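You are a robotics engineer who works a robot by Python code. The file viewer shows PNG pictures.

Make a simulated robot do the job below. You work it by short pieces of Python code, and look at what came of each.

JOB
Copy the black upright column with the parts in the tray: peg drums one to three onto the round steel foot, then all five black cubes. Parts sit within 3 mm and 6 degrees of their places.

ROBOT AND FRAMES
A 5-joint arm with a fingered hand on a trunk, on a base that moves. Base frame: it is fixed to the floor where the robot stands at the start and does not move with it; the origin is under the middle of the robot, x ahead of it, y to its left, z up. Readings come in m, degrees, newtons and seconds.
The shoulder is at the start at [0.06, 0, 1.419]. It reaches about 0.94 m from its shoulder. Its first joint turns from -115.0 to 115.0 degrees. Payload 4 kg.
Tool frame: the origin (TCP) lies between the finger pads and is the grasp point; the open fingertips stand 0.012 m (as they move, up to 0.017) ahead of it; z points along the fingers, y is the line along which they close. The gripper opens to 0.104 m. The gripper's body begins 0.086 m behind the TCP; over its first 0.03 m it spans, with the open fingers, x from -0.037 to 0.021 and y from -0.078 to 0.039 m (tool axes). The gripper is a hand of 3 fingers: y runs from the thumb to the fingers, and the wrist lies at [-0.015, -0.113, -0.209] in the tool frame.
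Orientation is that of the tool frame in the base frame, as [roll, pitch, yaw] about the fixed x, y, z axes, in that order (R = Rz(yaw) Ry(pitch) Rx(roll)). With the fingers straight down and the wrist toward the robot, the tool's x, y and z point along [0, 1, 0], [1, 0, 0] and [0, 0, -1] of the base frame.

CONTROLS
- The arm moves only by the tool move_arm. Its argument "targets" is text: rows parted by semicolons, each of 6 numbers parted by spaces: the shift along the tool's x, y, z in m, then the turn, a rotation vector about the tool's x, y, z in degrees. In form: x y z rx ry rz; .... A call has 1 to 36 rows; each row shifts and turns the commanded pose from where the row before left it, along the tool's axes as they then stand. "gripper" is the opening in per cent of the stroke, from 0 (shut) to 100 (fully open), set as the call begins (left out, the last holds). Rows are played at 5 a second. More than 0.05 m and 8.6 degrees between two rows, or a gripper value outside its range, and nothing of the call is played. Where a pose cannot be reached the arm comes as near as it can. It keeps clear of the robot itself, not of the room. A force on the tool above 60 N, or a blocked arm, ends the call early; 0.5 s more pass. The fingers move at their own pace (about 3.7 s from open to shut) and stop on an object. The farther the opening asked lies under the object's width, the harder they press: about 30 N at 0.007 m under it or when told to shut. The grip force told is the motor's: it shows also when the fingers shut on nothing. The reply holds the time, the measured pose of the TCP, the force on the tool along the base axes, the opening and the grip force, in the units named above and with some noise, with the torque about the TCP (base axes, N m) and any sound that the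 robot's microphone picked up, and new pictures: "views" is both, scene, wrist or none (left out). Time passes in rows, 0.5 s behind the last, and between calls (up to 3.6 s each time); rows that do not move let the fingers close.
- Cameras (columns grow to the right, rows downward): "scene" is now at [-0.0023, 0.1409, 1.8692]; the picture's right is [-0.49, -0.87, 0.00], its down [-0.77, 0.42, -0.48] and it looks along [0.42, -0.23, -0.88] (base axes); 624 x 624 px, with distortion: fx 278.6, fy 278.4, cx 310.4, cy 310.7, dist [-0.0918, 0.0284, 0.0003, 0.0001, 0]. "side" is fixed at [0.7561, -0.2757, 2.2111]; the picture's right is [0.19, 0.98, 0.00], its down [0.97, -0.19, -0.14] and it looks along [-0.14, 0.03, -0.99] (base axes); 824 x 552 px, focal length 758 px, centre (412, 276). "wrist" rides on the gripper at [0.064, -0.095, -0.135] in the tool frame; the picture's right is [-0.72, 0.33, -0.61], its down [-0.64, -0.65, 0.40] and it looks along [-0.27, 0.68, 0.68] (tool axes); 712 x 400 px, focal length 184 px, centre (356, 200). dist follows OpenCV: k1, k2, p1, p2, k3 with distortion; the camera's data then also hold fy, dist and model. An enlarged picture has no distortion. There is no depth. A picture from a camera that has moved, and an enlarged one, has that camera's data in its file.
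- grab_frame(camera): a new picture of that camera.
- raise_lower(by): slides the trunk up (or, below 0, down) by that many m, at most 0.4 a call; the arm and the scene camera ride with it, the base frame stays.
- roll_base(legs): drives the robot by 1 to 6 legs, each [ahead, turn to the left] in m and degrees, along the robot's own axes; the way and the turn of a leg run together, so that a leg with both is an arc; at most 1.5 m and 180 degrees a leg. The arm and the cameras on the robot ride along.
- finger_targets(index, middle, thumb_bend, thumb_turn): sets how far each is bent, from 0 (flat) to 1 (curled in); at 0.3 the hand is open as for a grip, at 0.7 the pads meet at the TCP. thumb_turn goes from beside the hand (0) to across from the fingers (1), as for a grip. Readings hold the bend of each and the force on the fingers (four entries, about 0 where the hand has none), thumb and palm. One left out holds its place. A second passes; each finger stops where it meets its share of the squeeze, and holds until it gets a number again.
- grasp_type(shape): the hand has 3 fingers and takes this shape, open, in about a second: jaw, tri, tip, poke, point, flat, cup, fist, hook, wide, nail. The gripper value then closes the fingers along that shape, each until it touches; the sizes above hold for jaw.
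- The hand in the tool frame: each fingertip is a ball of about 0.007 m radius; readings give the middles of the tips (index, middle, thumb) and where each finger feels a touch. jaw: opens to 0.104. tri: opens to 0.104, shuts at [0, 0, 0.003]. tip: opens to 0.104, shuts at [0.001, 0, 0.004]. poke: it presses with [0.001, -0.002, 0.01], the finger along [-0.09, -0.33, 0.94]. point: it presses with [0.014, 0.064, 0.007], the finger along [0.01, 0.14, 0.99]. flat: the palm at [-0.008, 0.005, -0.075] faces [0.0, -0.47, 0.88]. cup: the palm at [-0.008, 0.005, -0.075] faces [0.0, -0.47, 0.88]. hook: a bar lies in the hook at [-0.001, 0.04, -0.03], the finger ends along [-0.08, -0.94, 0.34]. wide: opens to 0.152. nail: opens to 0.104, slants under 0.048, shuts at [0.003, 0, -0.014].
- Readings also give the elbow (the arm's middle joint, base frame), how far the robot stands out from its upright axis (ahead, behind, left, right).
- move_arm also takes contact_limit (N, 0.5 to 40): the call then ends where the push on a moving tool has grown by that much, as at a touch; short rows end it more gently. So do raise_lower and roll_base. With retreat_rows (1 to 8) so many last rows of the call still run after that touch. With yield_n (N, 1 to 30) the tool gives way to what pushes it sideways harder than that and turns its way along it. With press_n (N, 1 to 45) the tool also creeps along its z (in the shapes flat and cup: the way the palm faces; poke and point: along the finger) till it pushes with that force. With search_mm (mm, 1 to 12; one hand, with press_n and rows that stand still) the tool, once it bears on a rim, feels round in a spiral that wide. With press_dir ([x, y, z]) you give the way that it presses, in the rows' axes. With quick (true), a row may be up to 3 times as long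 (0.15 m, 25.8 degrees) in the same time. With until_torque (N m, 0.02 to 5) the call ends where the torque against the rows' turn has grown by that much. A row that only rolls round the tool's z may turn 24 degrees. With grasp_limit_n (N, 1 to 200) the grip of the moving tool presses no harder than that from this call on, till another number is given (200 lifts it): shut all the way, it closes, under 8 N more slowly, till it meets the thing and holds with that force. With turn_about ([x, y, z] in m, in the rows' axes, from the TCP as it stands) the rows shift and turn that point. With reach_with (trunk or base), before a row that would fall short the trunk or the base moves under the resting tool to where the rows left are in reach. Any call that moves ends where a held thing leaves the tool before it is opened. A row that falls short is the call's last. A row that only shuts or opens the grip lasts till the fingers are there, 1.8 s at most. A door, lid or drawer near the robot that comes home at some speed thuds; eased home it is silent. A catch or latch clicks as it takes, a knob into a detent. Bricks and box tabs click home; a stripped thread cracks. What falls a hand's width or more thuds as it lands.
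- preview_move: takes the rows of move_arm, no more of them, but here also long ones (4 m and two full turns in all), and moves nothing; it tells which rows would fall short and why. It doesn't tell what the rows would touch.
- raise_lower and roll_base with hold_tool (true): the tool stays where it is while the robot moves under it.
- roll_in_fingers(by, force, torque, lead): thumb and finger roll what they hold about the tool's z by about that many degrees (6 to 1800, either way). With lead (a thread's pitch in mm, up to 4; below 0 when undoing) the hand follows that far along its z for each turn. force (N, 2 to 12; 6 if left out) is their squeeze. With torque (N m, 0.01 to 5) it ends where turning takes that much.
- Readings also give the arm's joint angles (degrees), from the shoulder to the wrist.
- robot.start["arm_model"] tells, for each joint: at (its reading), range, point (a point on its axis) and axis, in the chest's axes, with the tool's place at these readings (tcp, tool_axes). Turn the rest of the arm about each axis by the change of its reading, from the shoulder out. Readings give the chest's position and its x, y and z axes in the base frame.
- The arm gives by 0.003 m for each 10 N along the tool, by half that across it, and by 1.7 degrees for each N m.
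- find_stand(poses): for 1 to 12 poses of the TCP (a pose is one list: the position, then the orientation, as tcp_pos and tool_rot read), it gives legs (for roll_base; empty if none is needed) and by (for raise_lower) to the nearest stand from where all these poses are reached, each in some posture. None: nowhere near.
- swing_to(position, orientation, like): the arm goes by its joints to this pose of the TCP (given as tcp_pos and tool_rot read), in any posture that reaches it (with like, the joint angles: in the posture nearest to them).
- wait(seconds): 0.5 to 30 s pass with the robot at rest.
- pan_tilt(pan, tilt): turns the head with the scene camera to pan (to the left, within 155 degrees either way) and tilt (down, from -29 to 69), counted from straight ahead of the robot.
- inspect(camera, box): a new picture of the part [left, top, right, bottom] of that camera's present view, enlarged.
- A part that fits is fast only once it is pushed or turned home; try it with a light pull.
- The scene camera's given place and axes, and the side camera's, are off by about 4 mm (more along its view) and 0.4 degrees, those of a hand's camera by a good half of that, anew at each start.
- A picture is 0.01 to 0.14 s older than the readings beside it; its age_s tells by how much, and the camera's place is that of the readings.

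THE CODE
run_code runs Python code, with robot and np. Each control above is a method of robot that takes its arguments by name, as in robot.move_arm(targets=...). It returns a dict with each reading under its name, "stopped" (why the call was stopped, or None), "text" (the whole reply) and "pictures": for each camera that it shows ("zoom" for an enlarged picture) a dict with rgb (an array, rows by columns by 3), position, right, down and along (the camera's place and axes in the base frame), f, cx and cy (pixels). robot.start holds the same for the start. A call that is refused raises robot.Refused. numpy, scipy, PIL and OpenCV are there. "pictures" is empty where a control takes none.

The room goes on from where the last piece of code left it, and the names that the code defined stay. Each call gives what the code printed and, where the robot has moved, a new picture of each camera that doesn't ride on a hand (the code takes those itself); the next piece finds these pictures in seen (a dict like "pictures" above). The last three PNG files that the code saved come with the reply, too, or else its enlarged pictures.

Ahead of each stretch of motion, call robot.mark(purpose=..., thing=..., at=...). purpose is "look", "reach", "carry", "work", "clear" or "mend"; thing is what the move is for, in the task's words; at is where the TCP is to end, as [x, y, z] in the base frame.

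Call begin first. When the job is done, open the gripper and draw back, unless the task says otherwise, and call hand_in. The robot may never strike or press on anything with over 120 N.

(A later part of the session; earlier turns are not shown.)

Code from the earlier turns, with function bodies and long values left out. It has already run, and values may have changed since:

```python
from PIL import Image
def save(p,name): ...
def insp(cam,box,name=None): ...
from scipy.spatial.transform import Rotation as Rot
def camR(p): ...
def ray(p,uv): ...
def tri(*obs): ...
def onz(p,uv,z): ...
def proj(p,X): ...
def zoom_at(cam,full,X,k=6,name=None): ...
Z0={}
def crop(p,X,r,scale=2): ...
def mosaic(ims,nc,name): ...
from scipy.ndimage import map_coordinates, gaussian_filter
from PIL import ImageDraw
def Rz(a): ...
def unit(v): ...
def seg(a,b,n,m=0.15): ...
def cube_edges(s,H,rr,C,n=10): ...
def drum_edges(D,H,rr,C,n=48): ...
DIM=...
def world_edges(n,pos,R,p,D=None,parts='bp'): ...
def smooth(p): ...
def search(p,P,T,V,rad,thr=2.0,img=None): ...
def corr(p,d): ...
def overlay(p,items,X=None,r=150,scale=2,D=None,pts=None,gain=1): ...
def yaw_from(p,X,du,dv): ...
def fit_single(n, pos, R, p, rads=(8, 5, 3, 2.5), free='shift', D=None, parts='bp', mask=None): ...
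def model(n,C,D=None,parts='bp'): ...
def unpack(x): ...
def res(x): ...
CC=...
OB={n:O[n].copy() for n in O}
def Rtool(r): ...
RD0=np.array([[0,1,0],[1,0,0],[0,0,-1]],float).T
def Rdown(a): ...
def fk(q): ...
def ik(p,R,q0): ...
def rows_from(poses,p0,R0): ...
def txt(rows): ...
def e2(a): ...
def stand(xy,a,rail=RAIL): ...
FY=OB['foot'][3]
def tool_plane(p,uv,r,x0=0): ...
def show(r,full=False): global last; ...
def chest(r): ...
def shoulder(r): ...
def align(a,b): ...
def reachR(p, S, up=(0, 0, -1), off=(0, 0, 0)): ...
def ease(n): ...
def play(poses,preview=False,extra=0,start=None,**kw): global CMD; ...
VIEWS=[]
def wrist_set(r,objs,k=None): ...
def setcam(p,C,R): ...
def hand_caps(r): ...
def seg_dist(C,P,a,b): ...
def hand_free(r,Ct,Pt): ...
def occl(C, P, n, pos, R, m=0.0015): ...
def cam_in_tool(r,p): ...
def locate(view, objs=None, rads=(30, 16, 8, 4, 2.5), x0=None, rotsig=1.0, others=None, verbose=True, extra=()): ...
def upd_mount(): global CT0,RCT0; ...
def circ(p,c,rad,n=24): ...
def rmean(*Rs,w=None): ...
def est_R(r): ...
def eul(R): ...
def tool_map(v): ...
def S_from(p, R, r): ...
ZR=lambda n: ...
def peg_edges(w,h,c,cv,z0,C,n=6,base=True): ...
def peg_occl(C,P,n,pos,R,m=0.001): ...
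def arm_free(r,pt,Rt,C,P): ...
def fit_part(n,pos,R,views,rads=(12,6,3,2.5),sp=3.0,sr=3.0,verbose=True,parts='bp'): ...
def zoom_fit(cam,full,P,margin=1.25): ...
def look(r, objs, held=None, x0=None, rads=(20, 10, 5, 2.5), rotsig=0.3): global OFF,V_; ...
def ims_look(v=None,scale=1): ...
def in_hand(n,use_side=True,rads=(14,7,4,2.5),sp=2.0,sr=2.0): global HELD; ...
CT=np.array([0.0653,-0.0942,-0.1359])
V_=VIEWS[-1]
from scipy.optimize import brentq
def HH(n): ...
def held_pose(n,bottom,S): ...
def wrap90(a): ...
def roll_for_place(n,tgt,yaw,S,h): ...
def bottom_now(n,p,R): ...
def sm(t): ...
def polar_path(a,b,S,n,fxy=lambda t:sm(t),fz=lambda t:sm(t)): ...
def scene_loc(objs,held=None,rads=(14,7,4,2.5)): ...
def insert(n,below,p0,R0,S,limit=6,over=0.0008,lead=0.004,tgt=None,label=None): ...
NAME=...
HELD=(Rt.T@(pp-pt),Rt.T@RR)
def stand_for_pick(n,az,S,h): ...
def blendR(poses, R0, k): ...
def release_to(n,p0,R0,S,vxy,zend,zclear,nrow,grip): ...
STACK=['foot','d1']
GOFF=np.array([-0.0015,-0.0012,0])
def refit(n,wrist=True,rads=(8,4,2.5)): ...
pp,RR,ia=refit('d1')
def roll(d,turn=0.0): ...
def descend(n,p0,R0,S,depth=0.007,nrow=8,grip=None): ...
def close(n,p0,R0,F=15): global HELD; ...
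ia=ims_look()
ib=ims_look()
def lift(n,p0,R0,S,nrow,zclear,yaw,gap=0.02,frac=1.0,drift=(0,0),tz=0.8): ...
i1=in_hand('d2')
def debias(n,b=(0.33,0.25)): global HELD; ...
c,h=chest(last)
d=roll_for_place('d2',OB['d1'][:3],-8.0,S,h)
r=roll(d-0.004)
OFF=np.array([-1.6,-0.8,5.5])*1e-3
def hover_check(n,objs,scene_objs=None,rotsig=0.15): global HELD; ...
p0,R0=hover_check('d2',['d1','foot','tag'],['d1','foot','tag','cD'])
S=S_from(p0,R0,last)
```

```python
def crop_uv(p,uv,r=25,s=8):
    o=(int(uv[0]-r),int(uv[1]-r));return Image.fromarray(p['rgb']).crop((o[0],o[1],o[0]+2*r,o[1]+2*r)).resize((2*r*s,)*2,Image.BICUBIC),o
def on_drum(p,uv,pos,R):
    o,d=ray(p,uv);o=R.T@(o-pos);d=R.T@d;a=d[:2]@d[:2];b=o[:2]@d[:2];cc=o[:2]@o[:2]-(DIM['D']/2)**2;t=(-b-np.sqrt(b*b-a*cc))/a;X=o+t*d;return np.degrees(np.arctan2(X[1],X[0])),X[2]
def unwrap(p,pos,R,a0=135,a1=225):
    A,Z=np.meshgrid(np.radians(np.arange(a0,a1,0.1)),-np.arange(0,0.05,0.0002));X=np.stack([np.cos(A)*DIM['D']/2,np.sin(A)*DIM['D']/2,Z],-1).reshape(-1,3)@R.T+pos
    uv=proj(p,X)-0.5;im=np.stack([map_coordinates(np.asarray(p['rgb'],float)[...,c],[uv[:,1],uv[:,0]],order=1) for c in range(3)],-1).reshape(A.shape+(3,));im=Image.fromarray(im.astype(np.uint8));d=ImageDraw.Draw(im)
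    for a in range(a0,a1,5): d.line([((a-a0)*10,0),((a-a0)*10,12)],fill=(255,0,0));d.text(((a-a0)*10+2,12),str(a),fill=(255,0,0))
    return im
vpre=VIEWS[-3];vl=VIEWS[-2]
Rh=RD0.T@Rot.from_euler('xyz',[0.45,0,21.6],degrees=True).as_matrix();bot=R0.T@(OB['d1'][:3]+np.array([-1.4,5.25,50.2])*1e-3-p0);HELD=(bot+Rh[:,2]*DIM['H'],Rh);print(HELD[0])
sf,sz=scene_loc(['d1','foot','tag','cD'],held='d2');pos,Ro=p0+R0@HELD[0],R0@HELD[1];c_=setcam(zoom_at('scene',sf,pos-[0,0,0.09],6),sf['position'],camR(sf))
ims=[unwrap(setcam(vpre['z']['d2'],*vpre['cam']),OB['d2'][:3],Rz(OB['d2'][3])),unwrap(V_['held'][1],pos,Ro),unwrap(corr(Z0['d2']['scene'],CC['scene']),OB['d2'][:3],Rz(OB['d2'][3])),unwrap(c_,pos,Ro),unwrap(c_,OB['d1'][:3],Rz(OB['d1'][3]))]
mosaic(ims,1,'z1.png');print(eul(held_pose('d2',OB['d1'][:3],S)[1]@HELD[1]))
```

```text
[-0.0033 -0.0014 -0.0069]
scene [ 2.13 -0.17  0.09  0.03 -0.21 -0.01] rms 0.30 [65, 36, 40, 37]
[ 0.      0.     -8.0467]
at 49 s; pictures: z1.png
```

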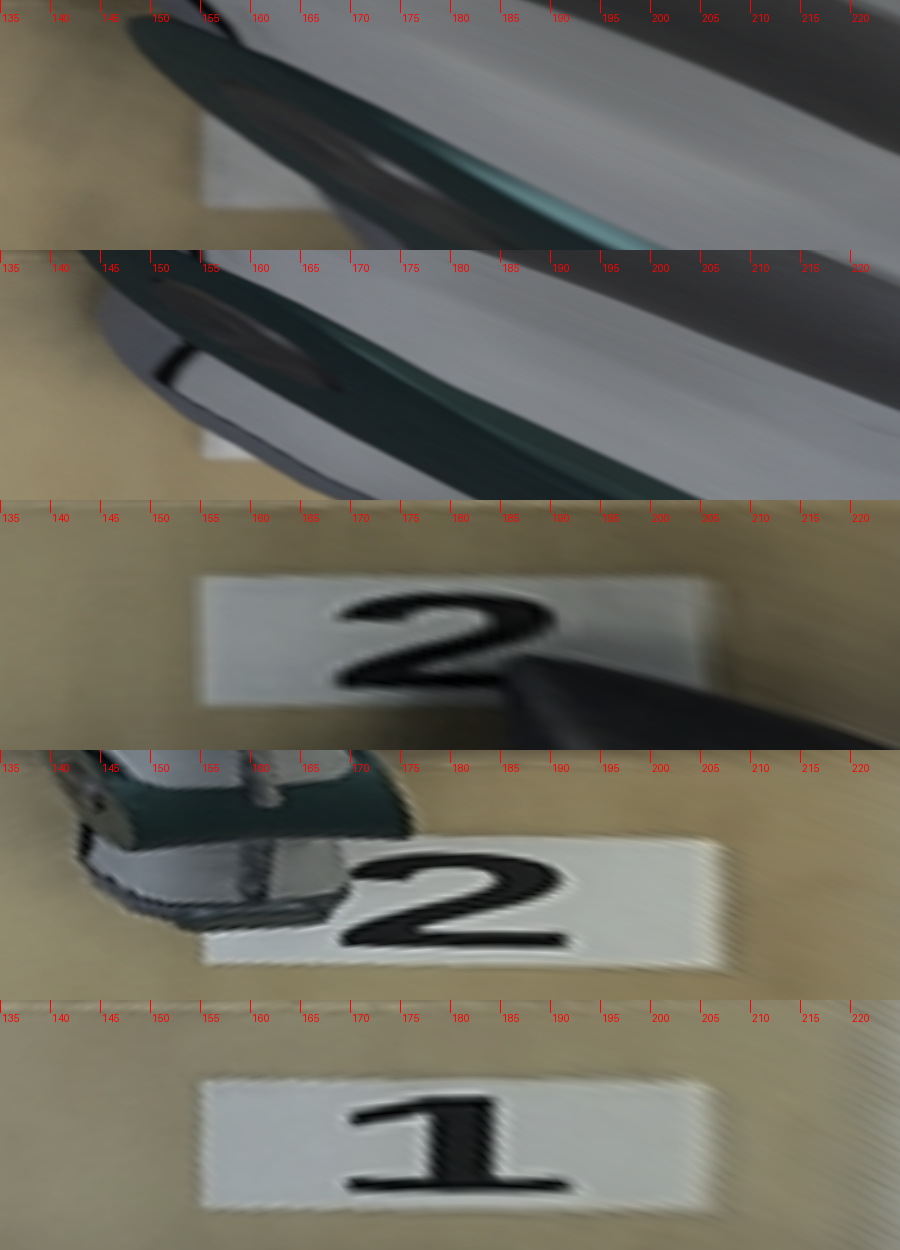

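```python
Rh=RD0.T@Rot.from_euler('xyz',[0.5,0.15,21.7],degrees=True).as_matrix();bot=R0.T@(OB['d1'][:3]+np.array([-1.55,5.3,49.7])*1e-3-p0);HELD=(bot+Rh[:,2]*DIM['H'],Rh)
r=insert('d2','d1',p0,R0,S)
p0,R0=look(r,['d1','foot','tag'],held='d2',rotsig=0.15,rads=(10,5,2.5));print('bottom - top (as held)',(bottom_now('d2',p0,R0)-OB['d1'][:3])*1e3);i1=in_hand('d2',rads=(6,4,2.5));print('bottom - top',(bottom_now('d2',p0,R0)-OB['d1'][:3])*1e3)
mosaic(i1+ims_look(),2,'z2.png');zoom_at('scene',sf,OB['d1'][:3],8,'z3.png');
```

```text
yaw at goal [ 0.    0.   -7.96]
t: 52.2
tcp_pos: [0.6116, 0.0584, 0.9343]
tool_rot: [179.8, 0.5, 60.4]
ft_force: [-0.9, 1.7, 0.3]
wrist_torque: [0.01, 0.09, 0.02]
opening: 0.065
finger_force: 14.8
shape: jaw
bend: [0.47, 0.47, 0.44, 0.99]
finger forces: [9.0, 5.2, 0.0, 0.0, 14.3, 0.0]
fingertips: [[0.0047, 0.0355, 0.004], [-0.011, 0.0372, 0.0041], [0.0006, -0.0415, 0.0027]]
touch: [[0.0033, 0.032, 0.0039], [-0.0093, 0.032, 0.004], [-0.0008, -0.0364, 0.0033]]
joint angles: [-51.9, 56.4, 0.0, 89.6, 0.0, -3.3, -0.9]
elbow: [0.3057, 0.22, 1.4174]
joints allow a turn about the tool's z of: [0.0, 0.0]
trunk travel left (down, up): [-0.772, 0.218]
robot x, y, heading: [0.036, 0.4276, -82.0]
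stands out: [0.505, 0.286, 0.572, 0.326]
chest position: [0.0361, 0.4328, 1.2594]
chest axes: [[0.1361, -0.9907, 0.0], [0.9907, 0.1361, -0.0002], [0.0002, 0.0, 1.0]]
head pan, tilt: [-29.0, 61.1]
map-reading offset [-1.12 -0.73 -0.87  0.02 -0.04 -0.03] rms 0.47 109
tool in map [0.6098 0.0574 0.9385] [179.76   0.44  60.38] OFF [-1.8 -1.   4.2]
bottom - top (as held) [ 0.088  -0.2952  0.7455]
d2 change [ 0.17 -0.71 -0.06  0.39  0.02 -0.01] sd [0.17 0.23 0.26 0.17 0.13 1.19] rms 0.50 [45, 29]
held: in tool [-3.9 -0.9 -6.3] rot in tool [ 0.88  0.23 21.69] | world [0.6072 0.0546 0.9448] [ 0.39  0.16 -7.93]
bottom - top [ 0.2296 -0.4381  0.6882]
at 52 s; pictures: scene, side, z2.png, z3.png
```

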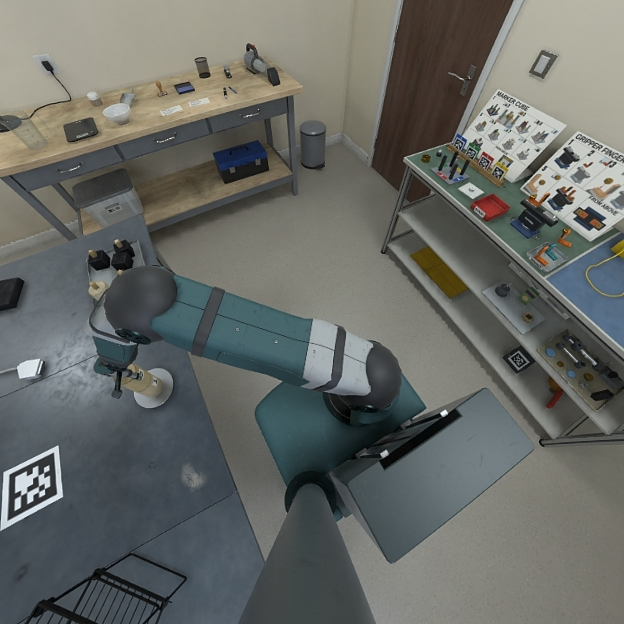

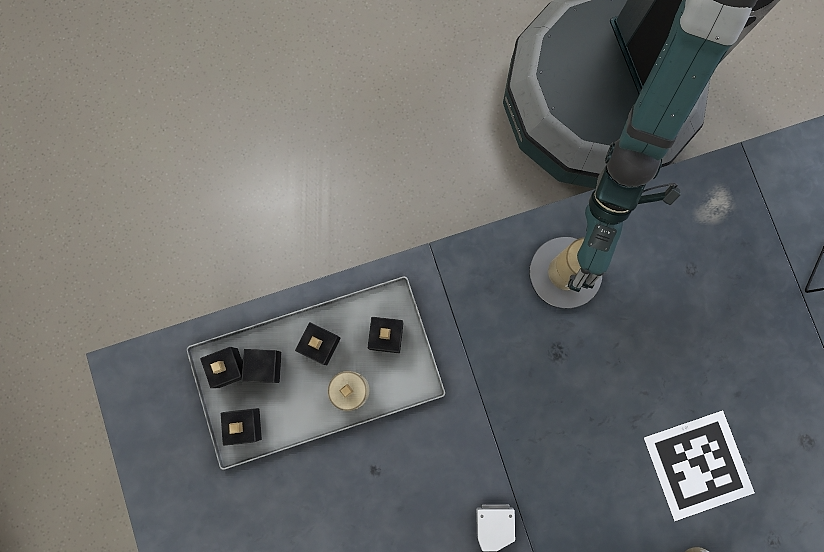

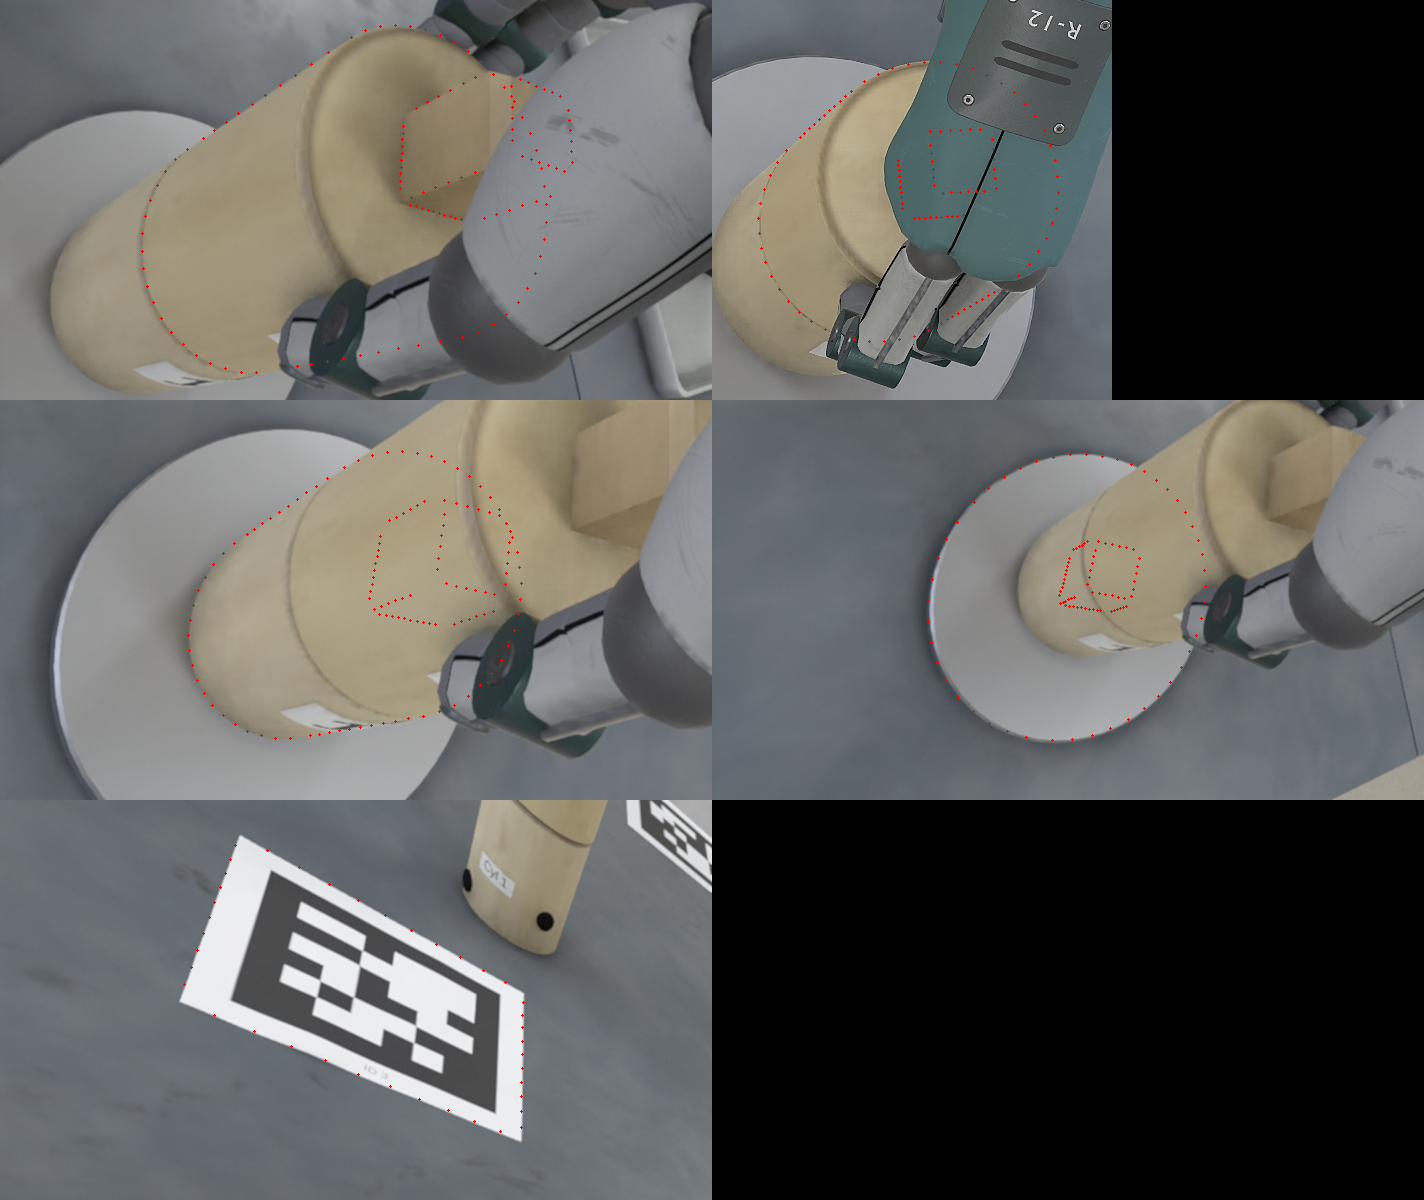

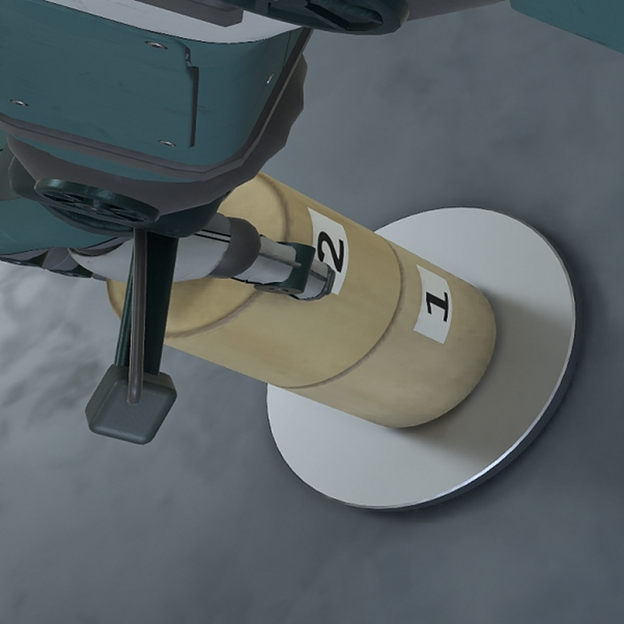

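```python
def nudge(dw,R,n=2,still=2,**kw):
    d=R.T@np.array(dw)/n;rows=[np.r_[d,0,0,0]]*n+[np.zeros(6)]*still
    r=show(robot.move_arm(targets=txt(rows),views='wrist',**kw));print('mean force',r.get('mean force'));return r
robot.mark(purpose='work',thing='drum two',at=[float(v) for v in np.array(last['tcp_pos'])-[0,0,0.001]])
r=nudge([-0.0002,0.0005,-0.0013],R0)
print(r['text'])
p0,R0=look(r,['d1','foot','tag'],held='d2',rotsig=0.15,rads=(10,5,2.5));print('bottom - top (as held)',(bottom_now('d2',p0,R0)-OB['d1'][:3])*1e3);i1=in_hand('d2',rads=(6,4,2.5));print('bottom - top',(bottom_now('d2',p0,R0)-OB['d1'][:3])*1e3)
```

```text
{'t': 53.1, 'stopped': None, 'tcp_pos': [0.6112, 0.0589, 0.9339], 'tool_rot': [179.6, 0.4, 60.3], 'ft_force': [0.1, 0.3, 4.4], 'wrist_torque': [0.06, 0.07, -0.01], 'opening': 0.065, 'finger_force': 15.6}
mean force [0.54, -0.23, 3.83]
t: 53.1
tcp_pos: [0.6112, 0.0589, 0.9339]
tool_rot: [179.6, 0.4, 60.3]
ft_force: [0.1, 0.3, 4.4]
mean force: [0.54, -0.23, 3.83]
wrist_torque: [0.06, 0.07, -0.01]
opening: 0.065
finger_force: 15.6
shape: jaw
bend: [0.47, 0.47, 0.44, 0.99]
finger forces: [9.3, 5.7, 0.0, 0.0, 13.8, 0.0]
fingertips: [[0.0047, 0.0355, 0.004], [-0.011, 0.0372, 0.0041], [0.0006, -0.0415, 0.0027]]
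touch: [[0.0045, 0.0322, 0.0036], [-0.0091, 0.0321, 0.0039], [-0.0008, -0.0368, 0.0027]]
joint angles: [-51.9, 56.4, 0.0, 89.8, 0.0, -3.6, -0.8]
elbow: [0.3057, 0.22, 1.4174]
joints allow a turn about the tool's z of: [0.0, 0.0]
trunk travel left (down, up): [-0.772, 0.218]
robot x, y, heading: [0.036, 0.4275, -82.0]
stands out: [0.504, 0.286, 0.572, 0.326]
chest position: [0.0359, 0.4329, 1.2594]
chest axes: [[0.1361, -0.9907, 0.0001], [0.9907, 0.1361, -0.0001], [0.0001, 0.0001, 1.0]]
head pan, tilt: [-29.0, 61.1]
map-reading offset [-0.16 -0.02  0.05  0.01  0.01  0.05] rms 0.47 109
tool in map [0.6093 0.058  0.9381] [179.65   0.43  60.38] OFF [-1.9 -0.9  4.2]
bottom - top (as held) [-0.1196  0.0409  0.3113]
d2 change [-0.23  0.48  1.14 -0.32  0.01  0.11] sd [0.16 0.2  0.22 0.16 0.13 1.18] rms 0.49 [44, 29]
held: in tool [-3.6 -1.3 -7.5] rot in tool [ 0.57  0.19 21.8 ] | world [0.6064 0.0556 0.9456] [ 0.03  0.02 -7.82]
bottom - top [-0.3654  0.053   1.4522]
at 53 s; pictures: scene, side, 165_zoom.png, 166_zoom.png, 167_zoom.png
```

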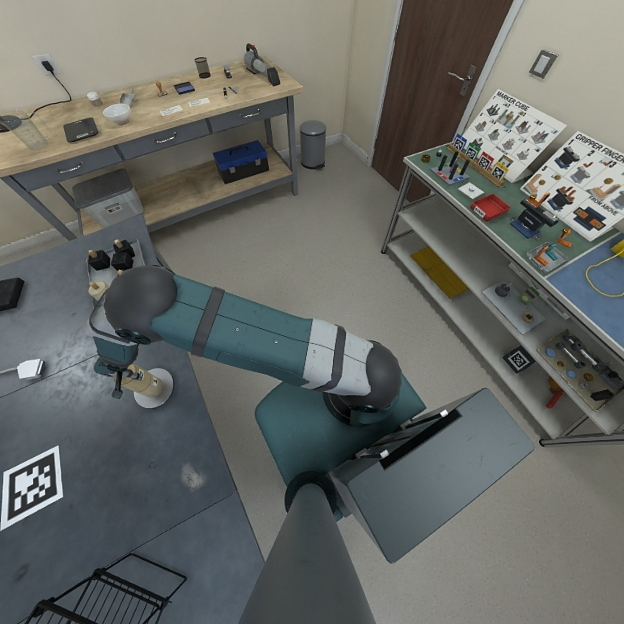

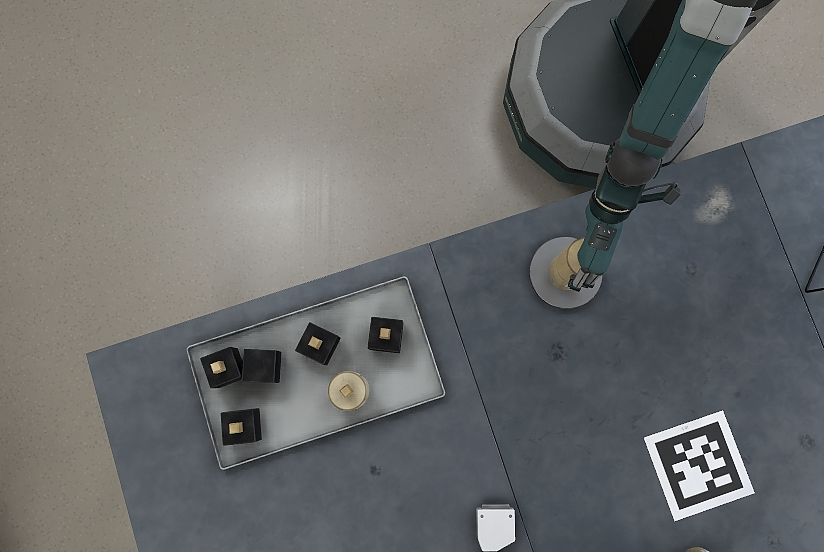

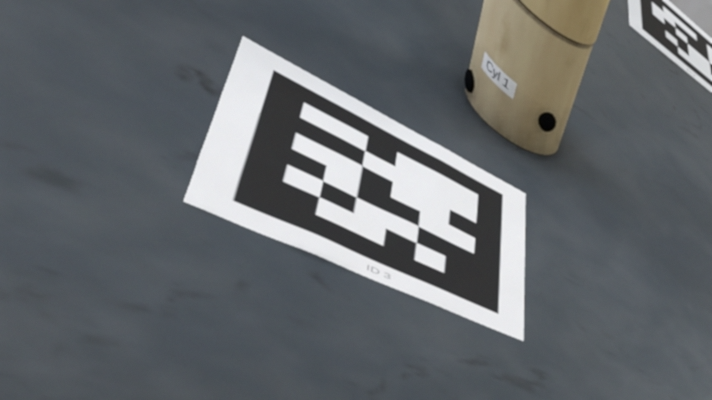

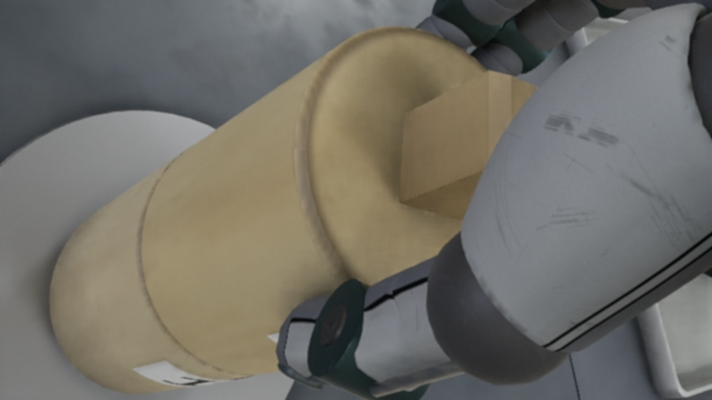

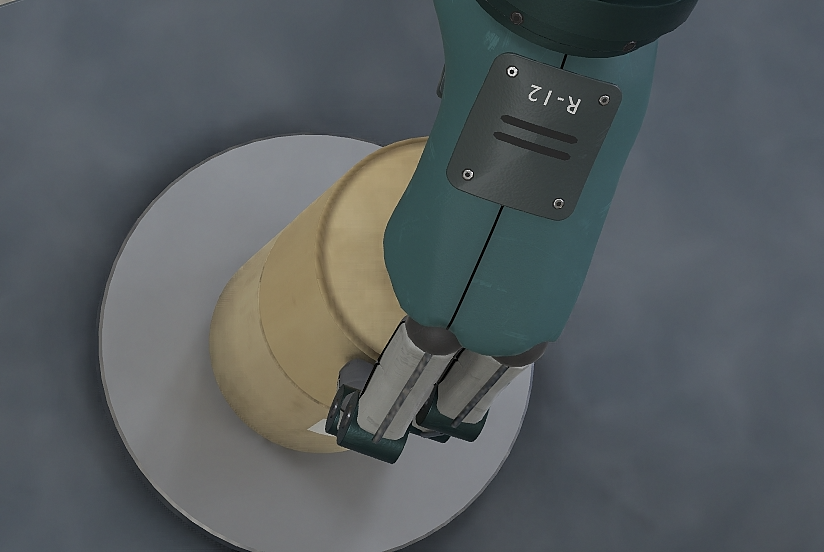

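```python
def release_up(n,p0,R0,S,zend,nrow,grip):
    a=p0+R0@GOFF;up0=R0.T@[0,0,1];poses=[(p0,R0)]*2
    for t in np.arange(1,nrow+1)/nrow:
        u=sm(t);poses.append(reachR(np.r_[a[:2],a[2]+(zend-a[2])*u],S,up=unit(up0+(np.array([0,0,-1])-up0)*u),off=GOFF))
    robot.mark(purpose='clear',thing=NAME[n],at=[float(v) for v in poses[-1][0]-OFF])
    return show(play(poses,start=(p0,R0),gripper=grip,views='wrist'))
STACK.append('d2');OB['d2']=np.r_[OB['d1'][:2],OB['d1'][2]+DIM['H'],-7.9]
S=S_from(p0,R0,last)
r=release_up('d2',p0,R0,S,1.015,6,88)
p0,R0=look(r,['d1','foot','tag'],rotsig=0.15,rads=(10,5,2.5));pp,RR,ia=refit('d2');OB['d2']=np.r_[pp,eul(RR)[2]]
S=S_from(p0,R0,last);c,h=chest(last);d,vxy=stand_for_pick('d3',8,S,h)
robot.mark(purpose='reach',thing='drum three',at=[float(v) for v in OB['d3'][:3]-OFF-[0,0,0.007]])
r=roll(d);OFF=np.array([-4,2,5])*1e-3
p0,R0=look(r,['d3','cC','cE'],rotsig=0.2);ib=ims_look()
pp,RR,ic=refit('d2',wrist=False)
mosaic(ia+ib+ic,2,'z2.png')
```

```text
{'t': 56.1, 'stopped': None, 'tcp_pos': [0.6111, 0.0601, 1.0079], 'tool_rot': [-179.9, 0.0, 59.9], 'ft_force': [0.0, -0.1, 0.6], 'wrist_torque': [0.02, -0.02, -0.01], 'opening': 0.0941, 'finger_force': 0.1}
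map-reading offset [ 0.08 -0.79  1.07  0.02 -0.04 -0.07] rms 0.47 111
tool in map [0.6093 0.0584 1.0132] [-179.94   -0.01   59.87] OFF [-1.8 -1.7  5.3]
d2 change [ 0.19 -0.72  0.18  0.14  0.02  0.33] sd [0.04 0.06 0.08 0.05 0.04 0.38] rms 0.61 [101, 50]
d2 rel. foot [  0.21  -0.86 168.24] [ 0.14  0.03 -7.57]
{'t': 60.6, 'stopped': None, 'tcp_pos': [0.736, -0.8124, 1.0075], 'tool_rot': [180.0, 0.0, 60.3], 'ft_force': [-1.5, -0.5, -1.2], 'wrist_torque': [0.01, 0.02, -0.02], 'opening': 0.094, 'finger_force': 0.0}
asked 0.8635 rolled 0.8797 side 0.0022 [0.1579, -0.4436, -81.6]
map-reading offset [-0.33  2.37  1.12  0.02 -0.01  0.  ] rms 0.39 127
tool in map [ 0.7317 -0.808   1.0136] [-179.94    0.01   60.3 ] OFF [-4.3  4.4  6.1]
d2 change [-0.46  1.2  -0.   -0.02  0.   -0.15] sd [0.04 0.05 0.1  0.05 0.05 0.59] rms 0.36 [111]
d2 rel. foot [ -0.25   0.34 168.24] [-0.02  0.   -7.73]
at 61 s; pictures: scene, side, z2.png
```

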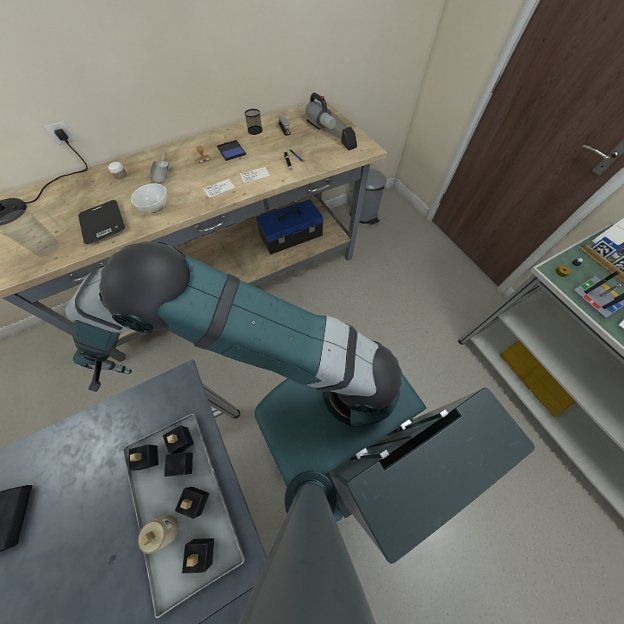

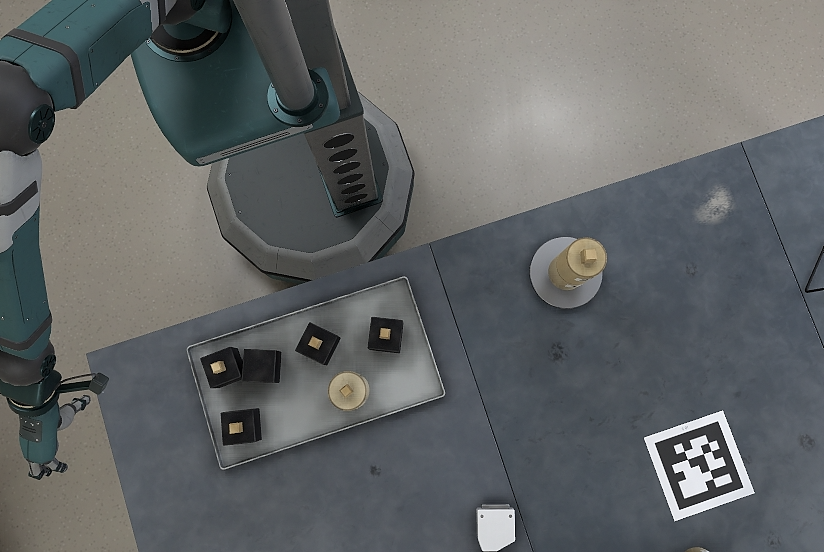

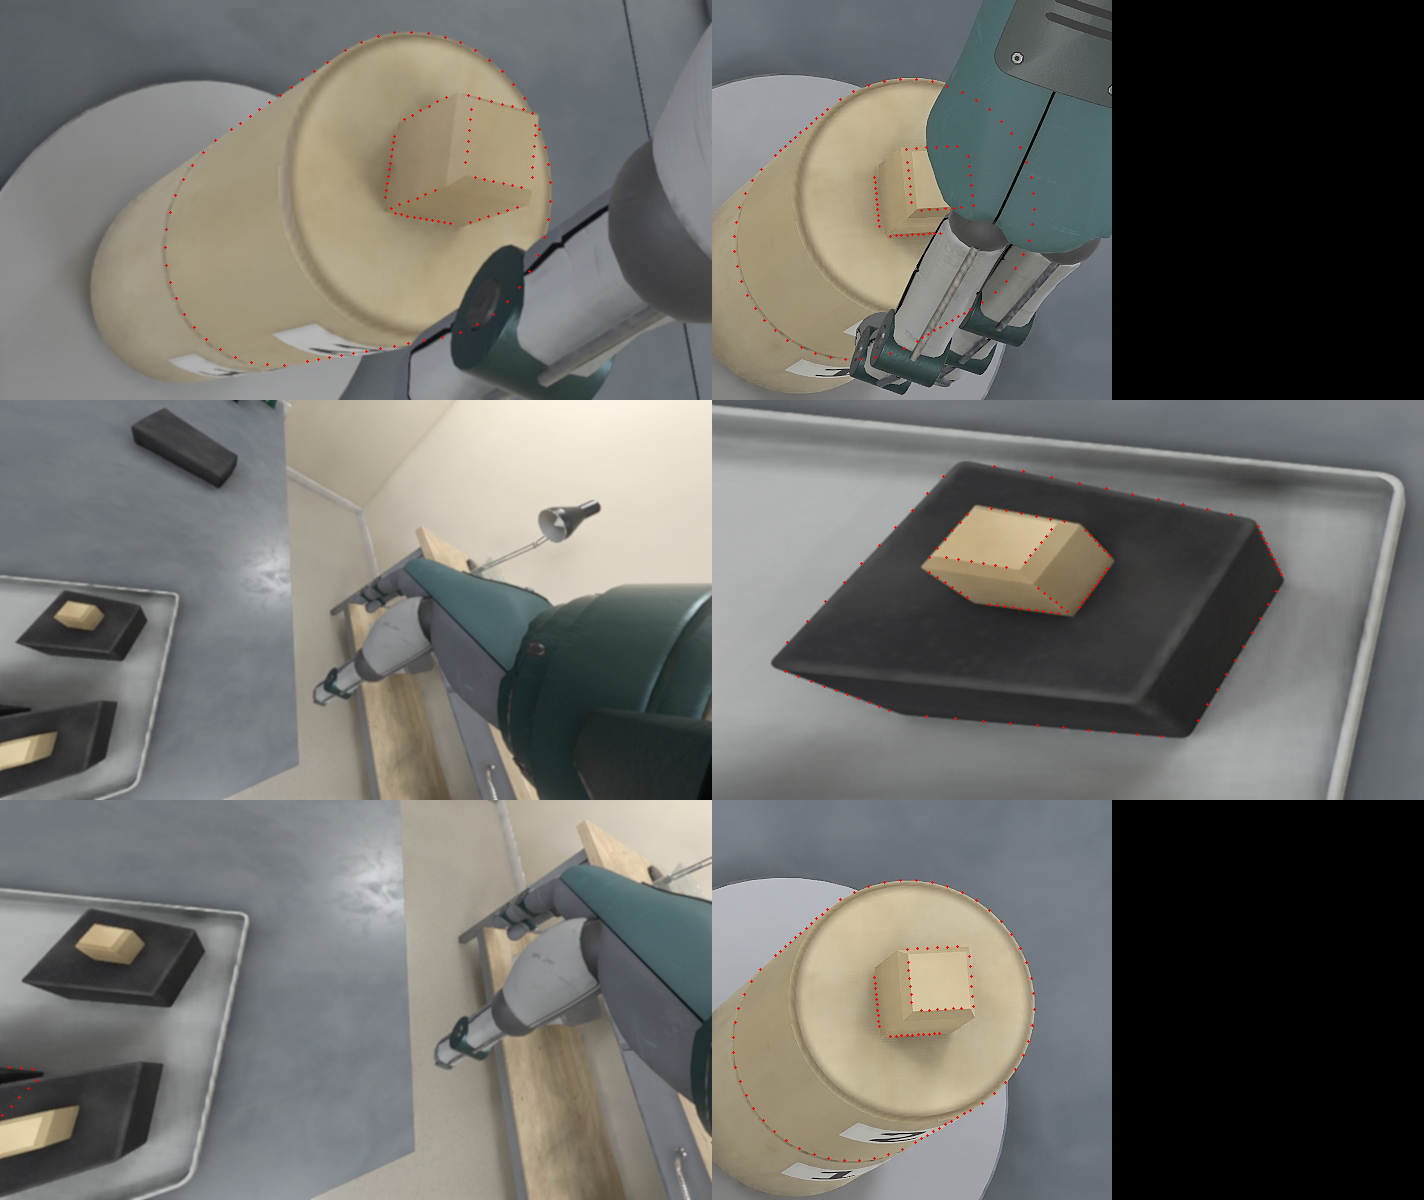

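```python
OB['d2']=np.r_[OB['foot'][:2]+[-0.0002,0.00025],pp[2],-7.7]
def approach(n,p0,R0,S,nrow,zpre=0.07,fz=None,fxy=None,grip=None):
    goal=OB[n][:3]+[0,0,zpre];a=p0+R0@GOFF
    poses=[reachR(q,S,off=GOFF) for q in polar_path(a,goal,S,nrow,fxy=fxy or (lambda t:sm(t/0.95)),fz=fz or sm)]
    robot.mark(purpose='reach',thing=NAME[n],at=[float(v) for v in OB[n][:3]-OFF-[0,0,0.007]])
    kw={} if grip is None else dict(gripper=grip)
    return show(play(poses,start=(p0,R0),views='wrist',**kw))
S=S_from(p0,R0,last);print(S,shoulder(last)+OFF[:2])
r=approach('d3',p0,R0,S,16)
p0,R0=look(r,['d3','cA','cB'],rotsig=0.2);S=S_from(p0,R0,last);ia=ims_look()
r=descend('d3',p0,R0,S,nrow=7)
p0,R0=look(r,['d3','cA','cB'],rotsig=0.2,rads=(10,5,2.5));ib=ims_look();vpre=V_
mosaic(ia+ib,2,'z2.png')
r=close('d3',p0,R0)
```

```text
[ 0.1635 -0.5009] [ 0.1639 -0.5003]
{'t': 64.1, 'stopped': None, 'tcp_pos': [0.7541, -0.3909, 0.918], 'tool_rot': [-179.9, 0.2, 99.5], 'ft_force': [0.1, -0.4, 0.8], 'wrist_torque': [0.0, 0.02, 0.02], 'opening': 0.0938, 'finger_force': 0.1}
map-reading offset [-0.28 -2.51 -2.04 -0.01  0.02 -0.03] rms 0.41 314
tool in map [ 0.7494 -0.3891  0.922 ] [-179.83    0.09   99.45] OFF [-4.7  1.8  4. ]
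{'t': 65.9, 'stopped': None, 'tcp_pos': [0.754, -0.3878, 0.8417], 'tool_rot': [179.9, 0.0, 99.7], 'ft_force': [0.0, 0.7, -0.1], 'wrist_torque': [0.01, -0.01, 0.01], 'opening': 0.0938, 'finger_force': 0.0}
map-reading offset [ 0.5  -0.37  0.79  0.    0.02 -0.02] rms 0.47 237
tool in map [ 0.7498 -0.3864  0.8465] [-179.99    0.02   99.62] OFF [-4.2  1.4  4.8]
part in tool [-2.  -2.  -6.1] [ 0.01 -0.02 18.6 ]
{'t': 68.0, 'stopped': None, 'tcp_pos': [0.7538, -0.3878, 0.8418], 'tool_rot': [179.9, 0.0, 99.7], 'ft_force': [-0.6, -0.4, 0.0], 'wrist_torque': [0.0, 0.01, -0.03], 'opening': 0.0634, 'finger_force': 14.5}
[8.7, 4.6, 0.1, 0.1, 13.0, 0.0] [[0.0059, 0.0369, 0.0044], [-0.0109, 0.0372, 0.0037], [-0.0001, -0.0421, 0.0028]] [[0.0052, 0.0316, 0.0041], [-0.01, 0.0319, 0.0039], [0.0003, -0.0371, 0.003]]
at 68 s; pictures: scene, side, z2.png
```

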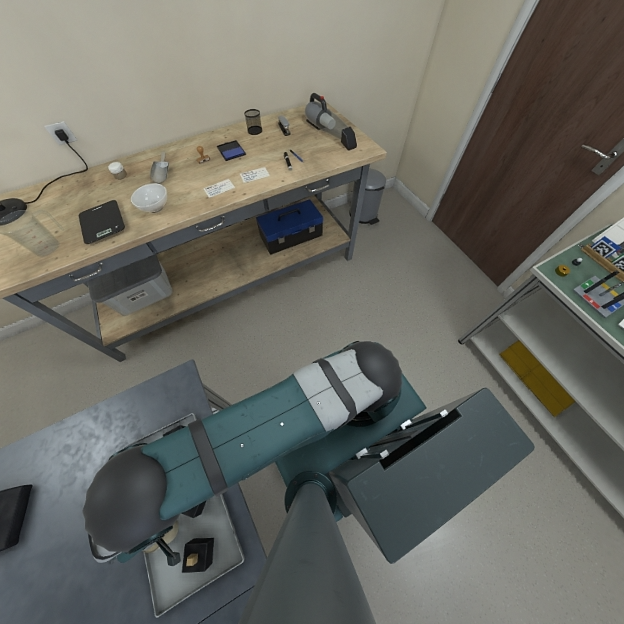

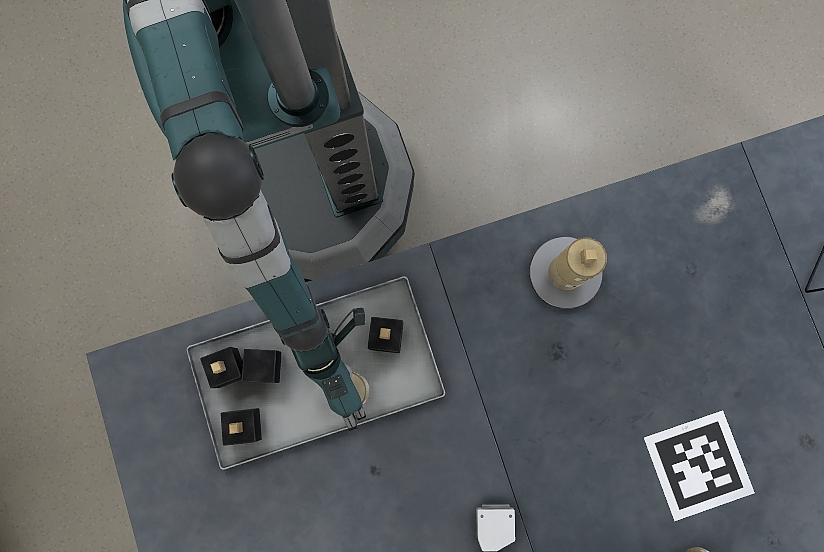

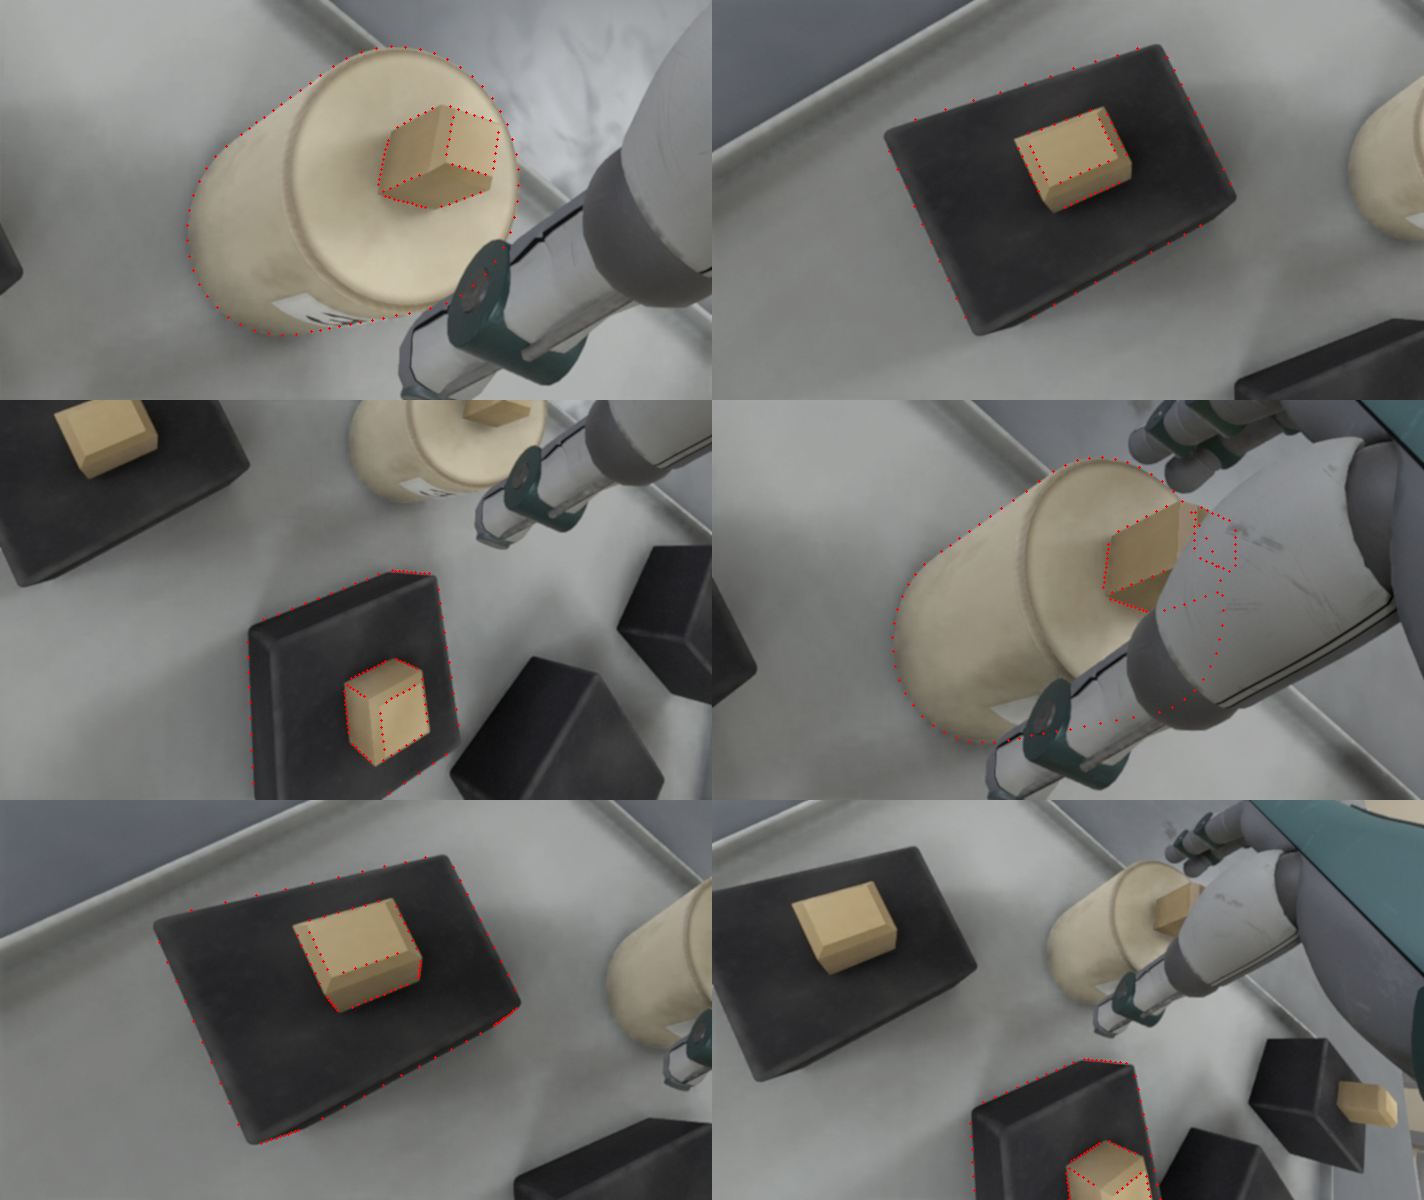

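```python
S=S_from(p0,R0,last)
r=lift('d3',p0,R0,S,24,0.872,-7.9,tz=0.7)
p0,R0=look(r,['cC','cD'],held='d3',rotsig=0.2);i1=in_hand('d3');mosaic(i1+ims_look(),2,'z2.png')
pos,Ro=p0+R0@HELD[0],R0@HELD[1]
mosaic([unwrap(setcam(vpre['z']['d3'],*vpre['cam']),OB['d3'][:3],Rz(OB['d3'][3])),unwrap(V_['held'][1],pos,Ro)],1,'z1.png')
```

```text
planned roll -0.8310142264904672 via [ 0.7253 -0.7665  0.9963]
{'t': 73.3, 'stopped': None, 'tcp_pos': [0.7306, -0.7669, 1.0673], 'tool_rot': [179.9, 0.0, 63.6], 'ft_force': [-0.7, 1.2, -1.5], 'wrist_torque': [0.01, -0.04, 0.01], 'opening': 0.0617, 'finger_force': 15.3}
map-reading offset [-0.07  3.9  -0.31 -0.02  0.03 -0.03] rms 0.45 211
tool in map [ 0.7262 -0.7616  1.0718] [179.97   0.01  63.49] OFF [-4.4  5.3  4.5]
d3 change [-0.19 -0.35  0.83  0.06 -0.    0.43] sd [0.09 0.12 0.21 0.07 0.07 0.72] rms 0.24 [44, 46]
held: in tool [-2.4 -2.  -6.9] rot in tool [ 0.07 -0.01 19.03] | world [ 0.7233 -0.7629  1.0787] [ 0.05 -0.04 -7.48]
at 73 s; pictures: scene, side, z2.png, z1.png
```

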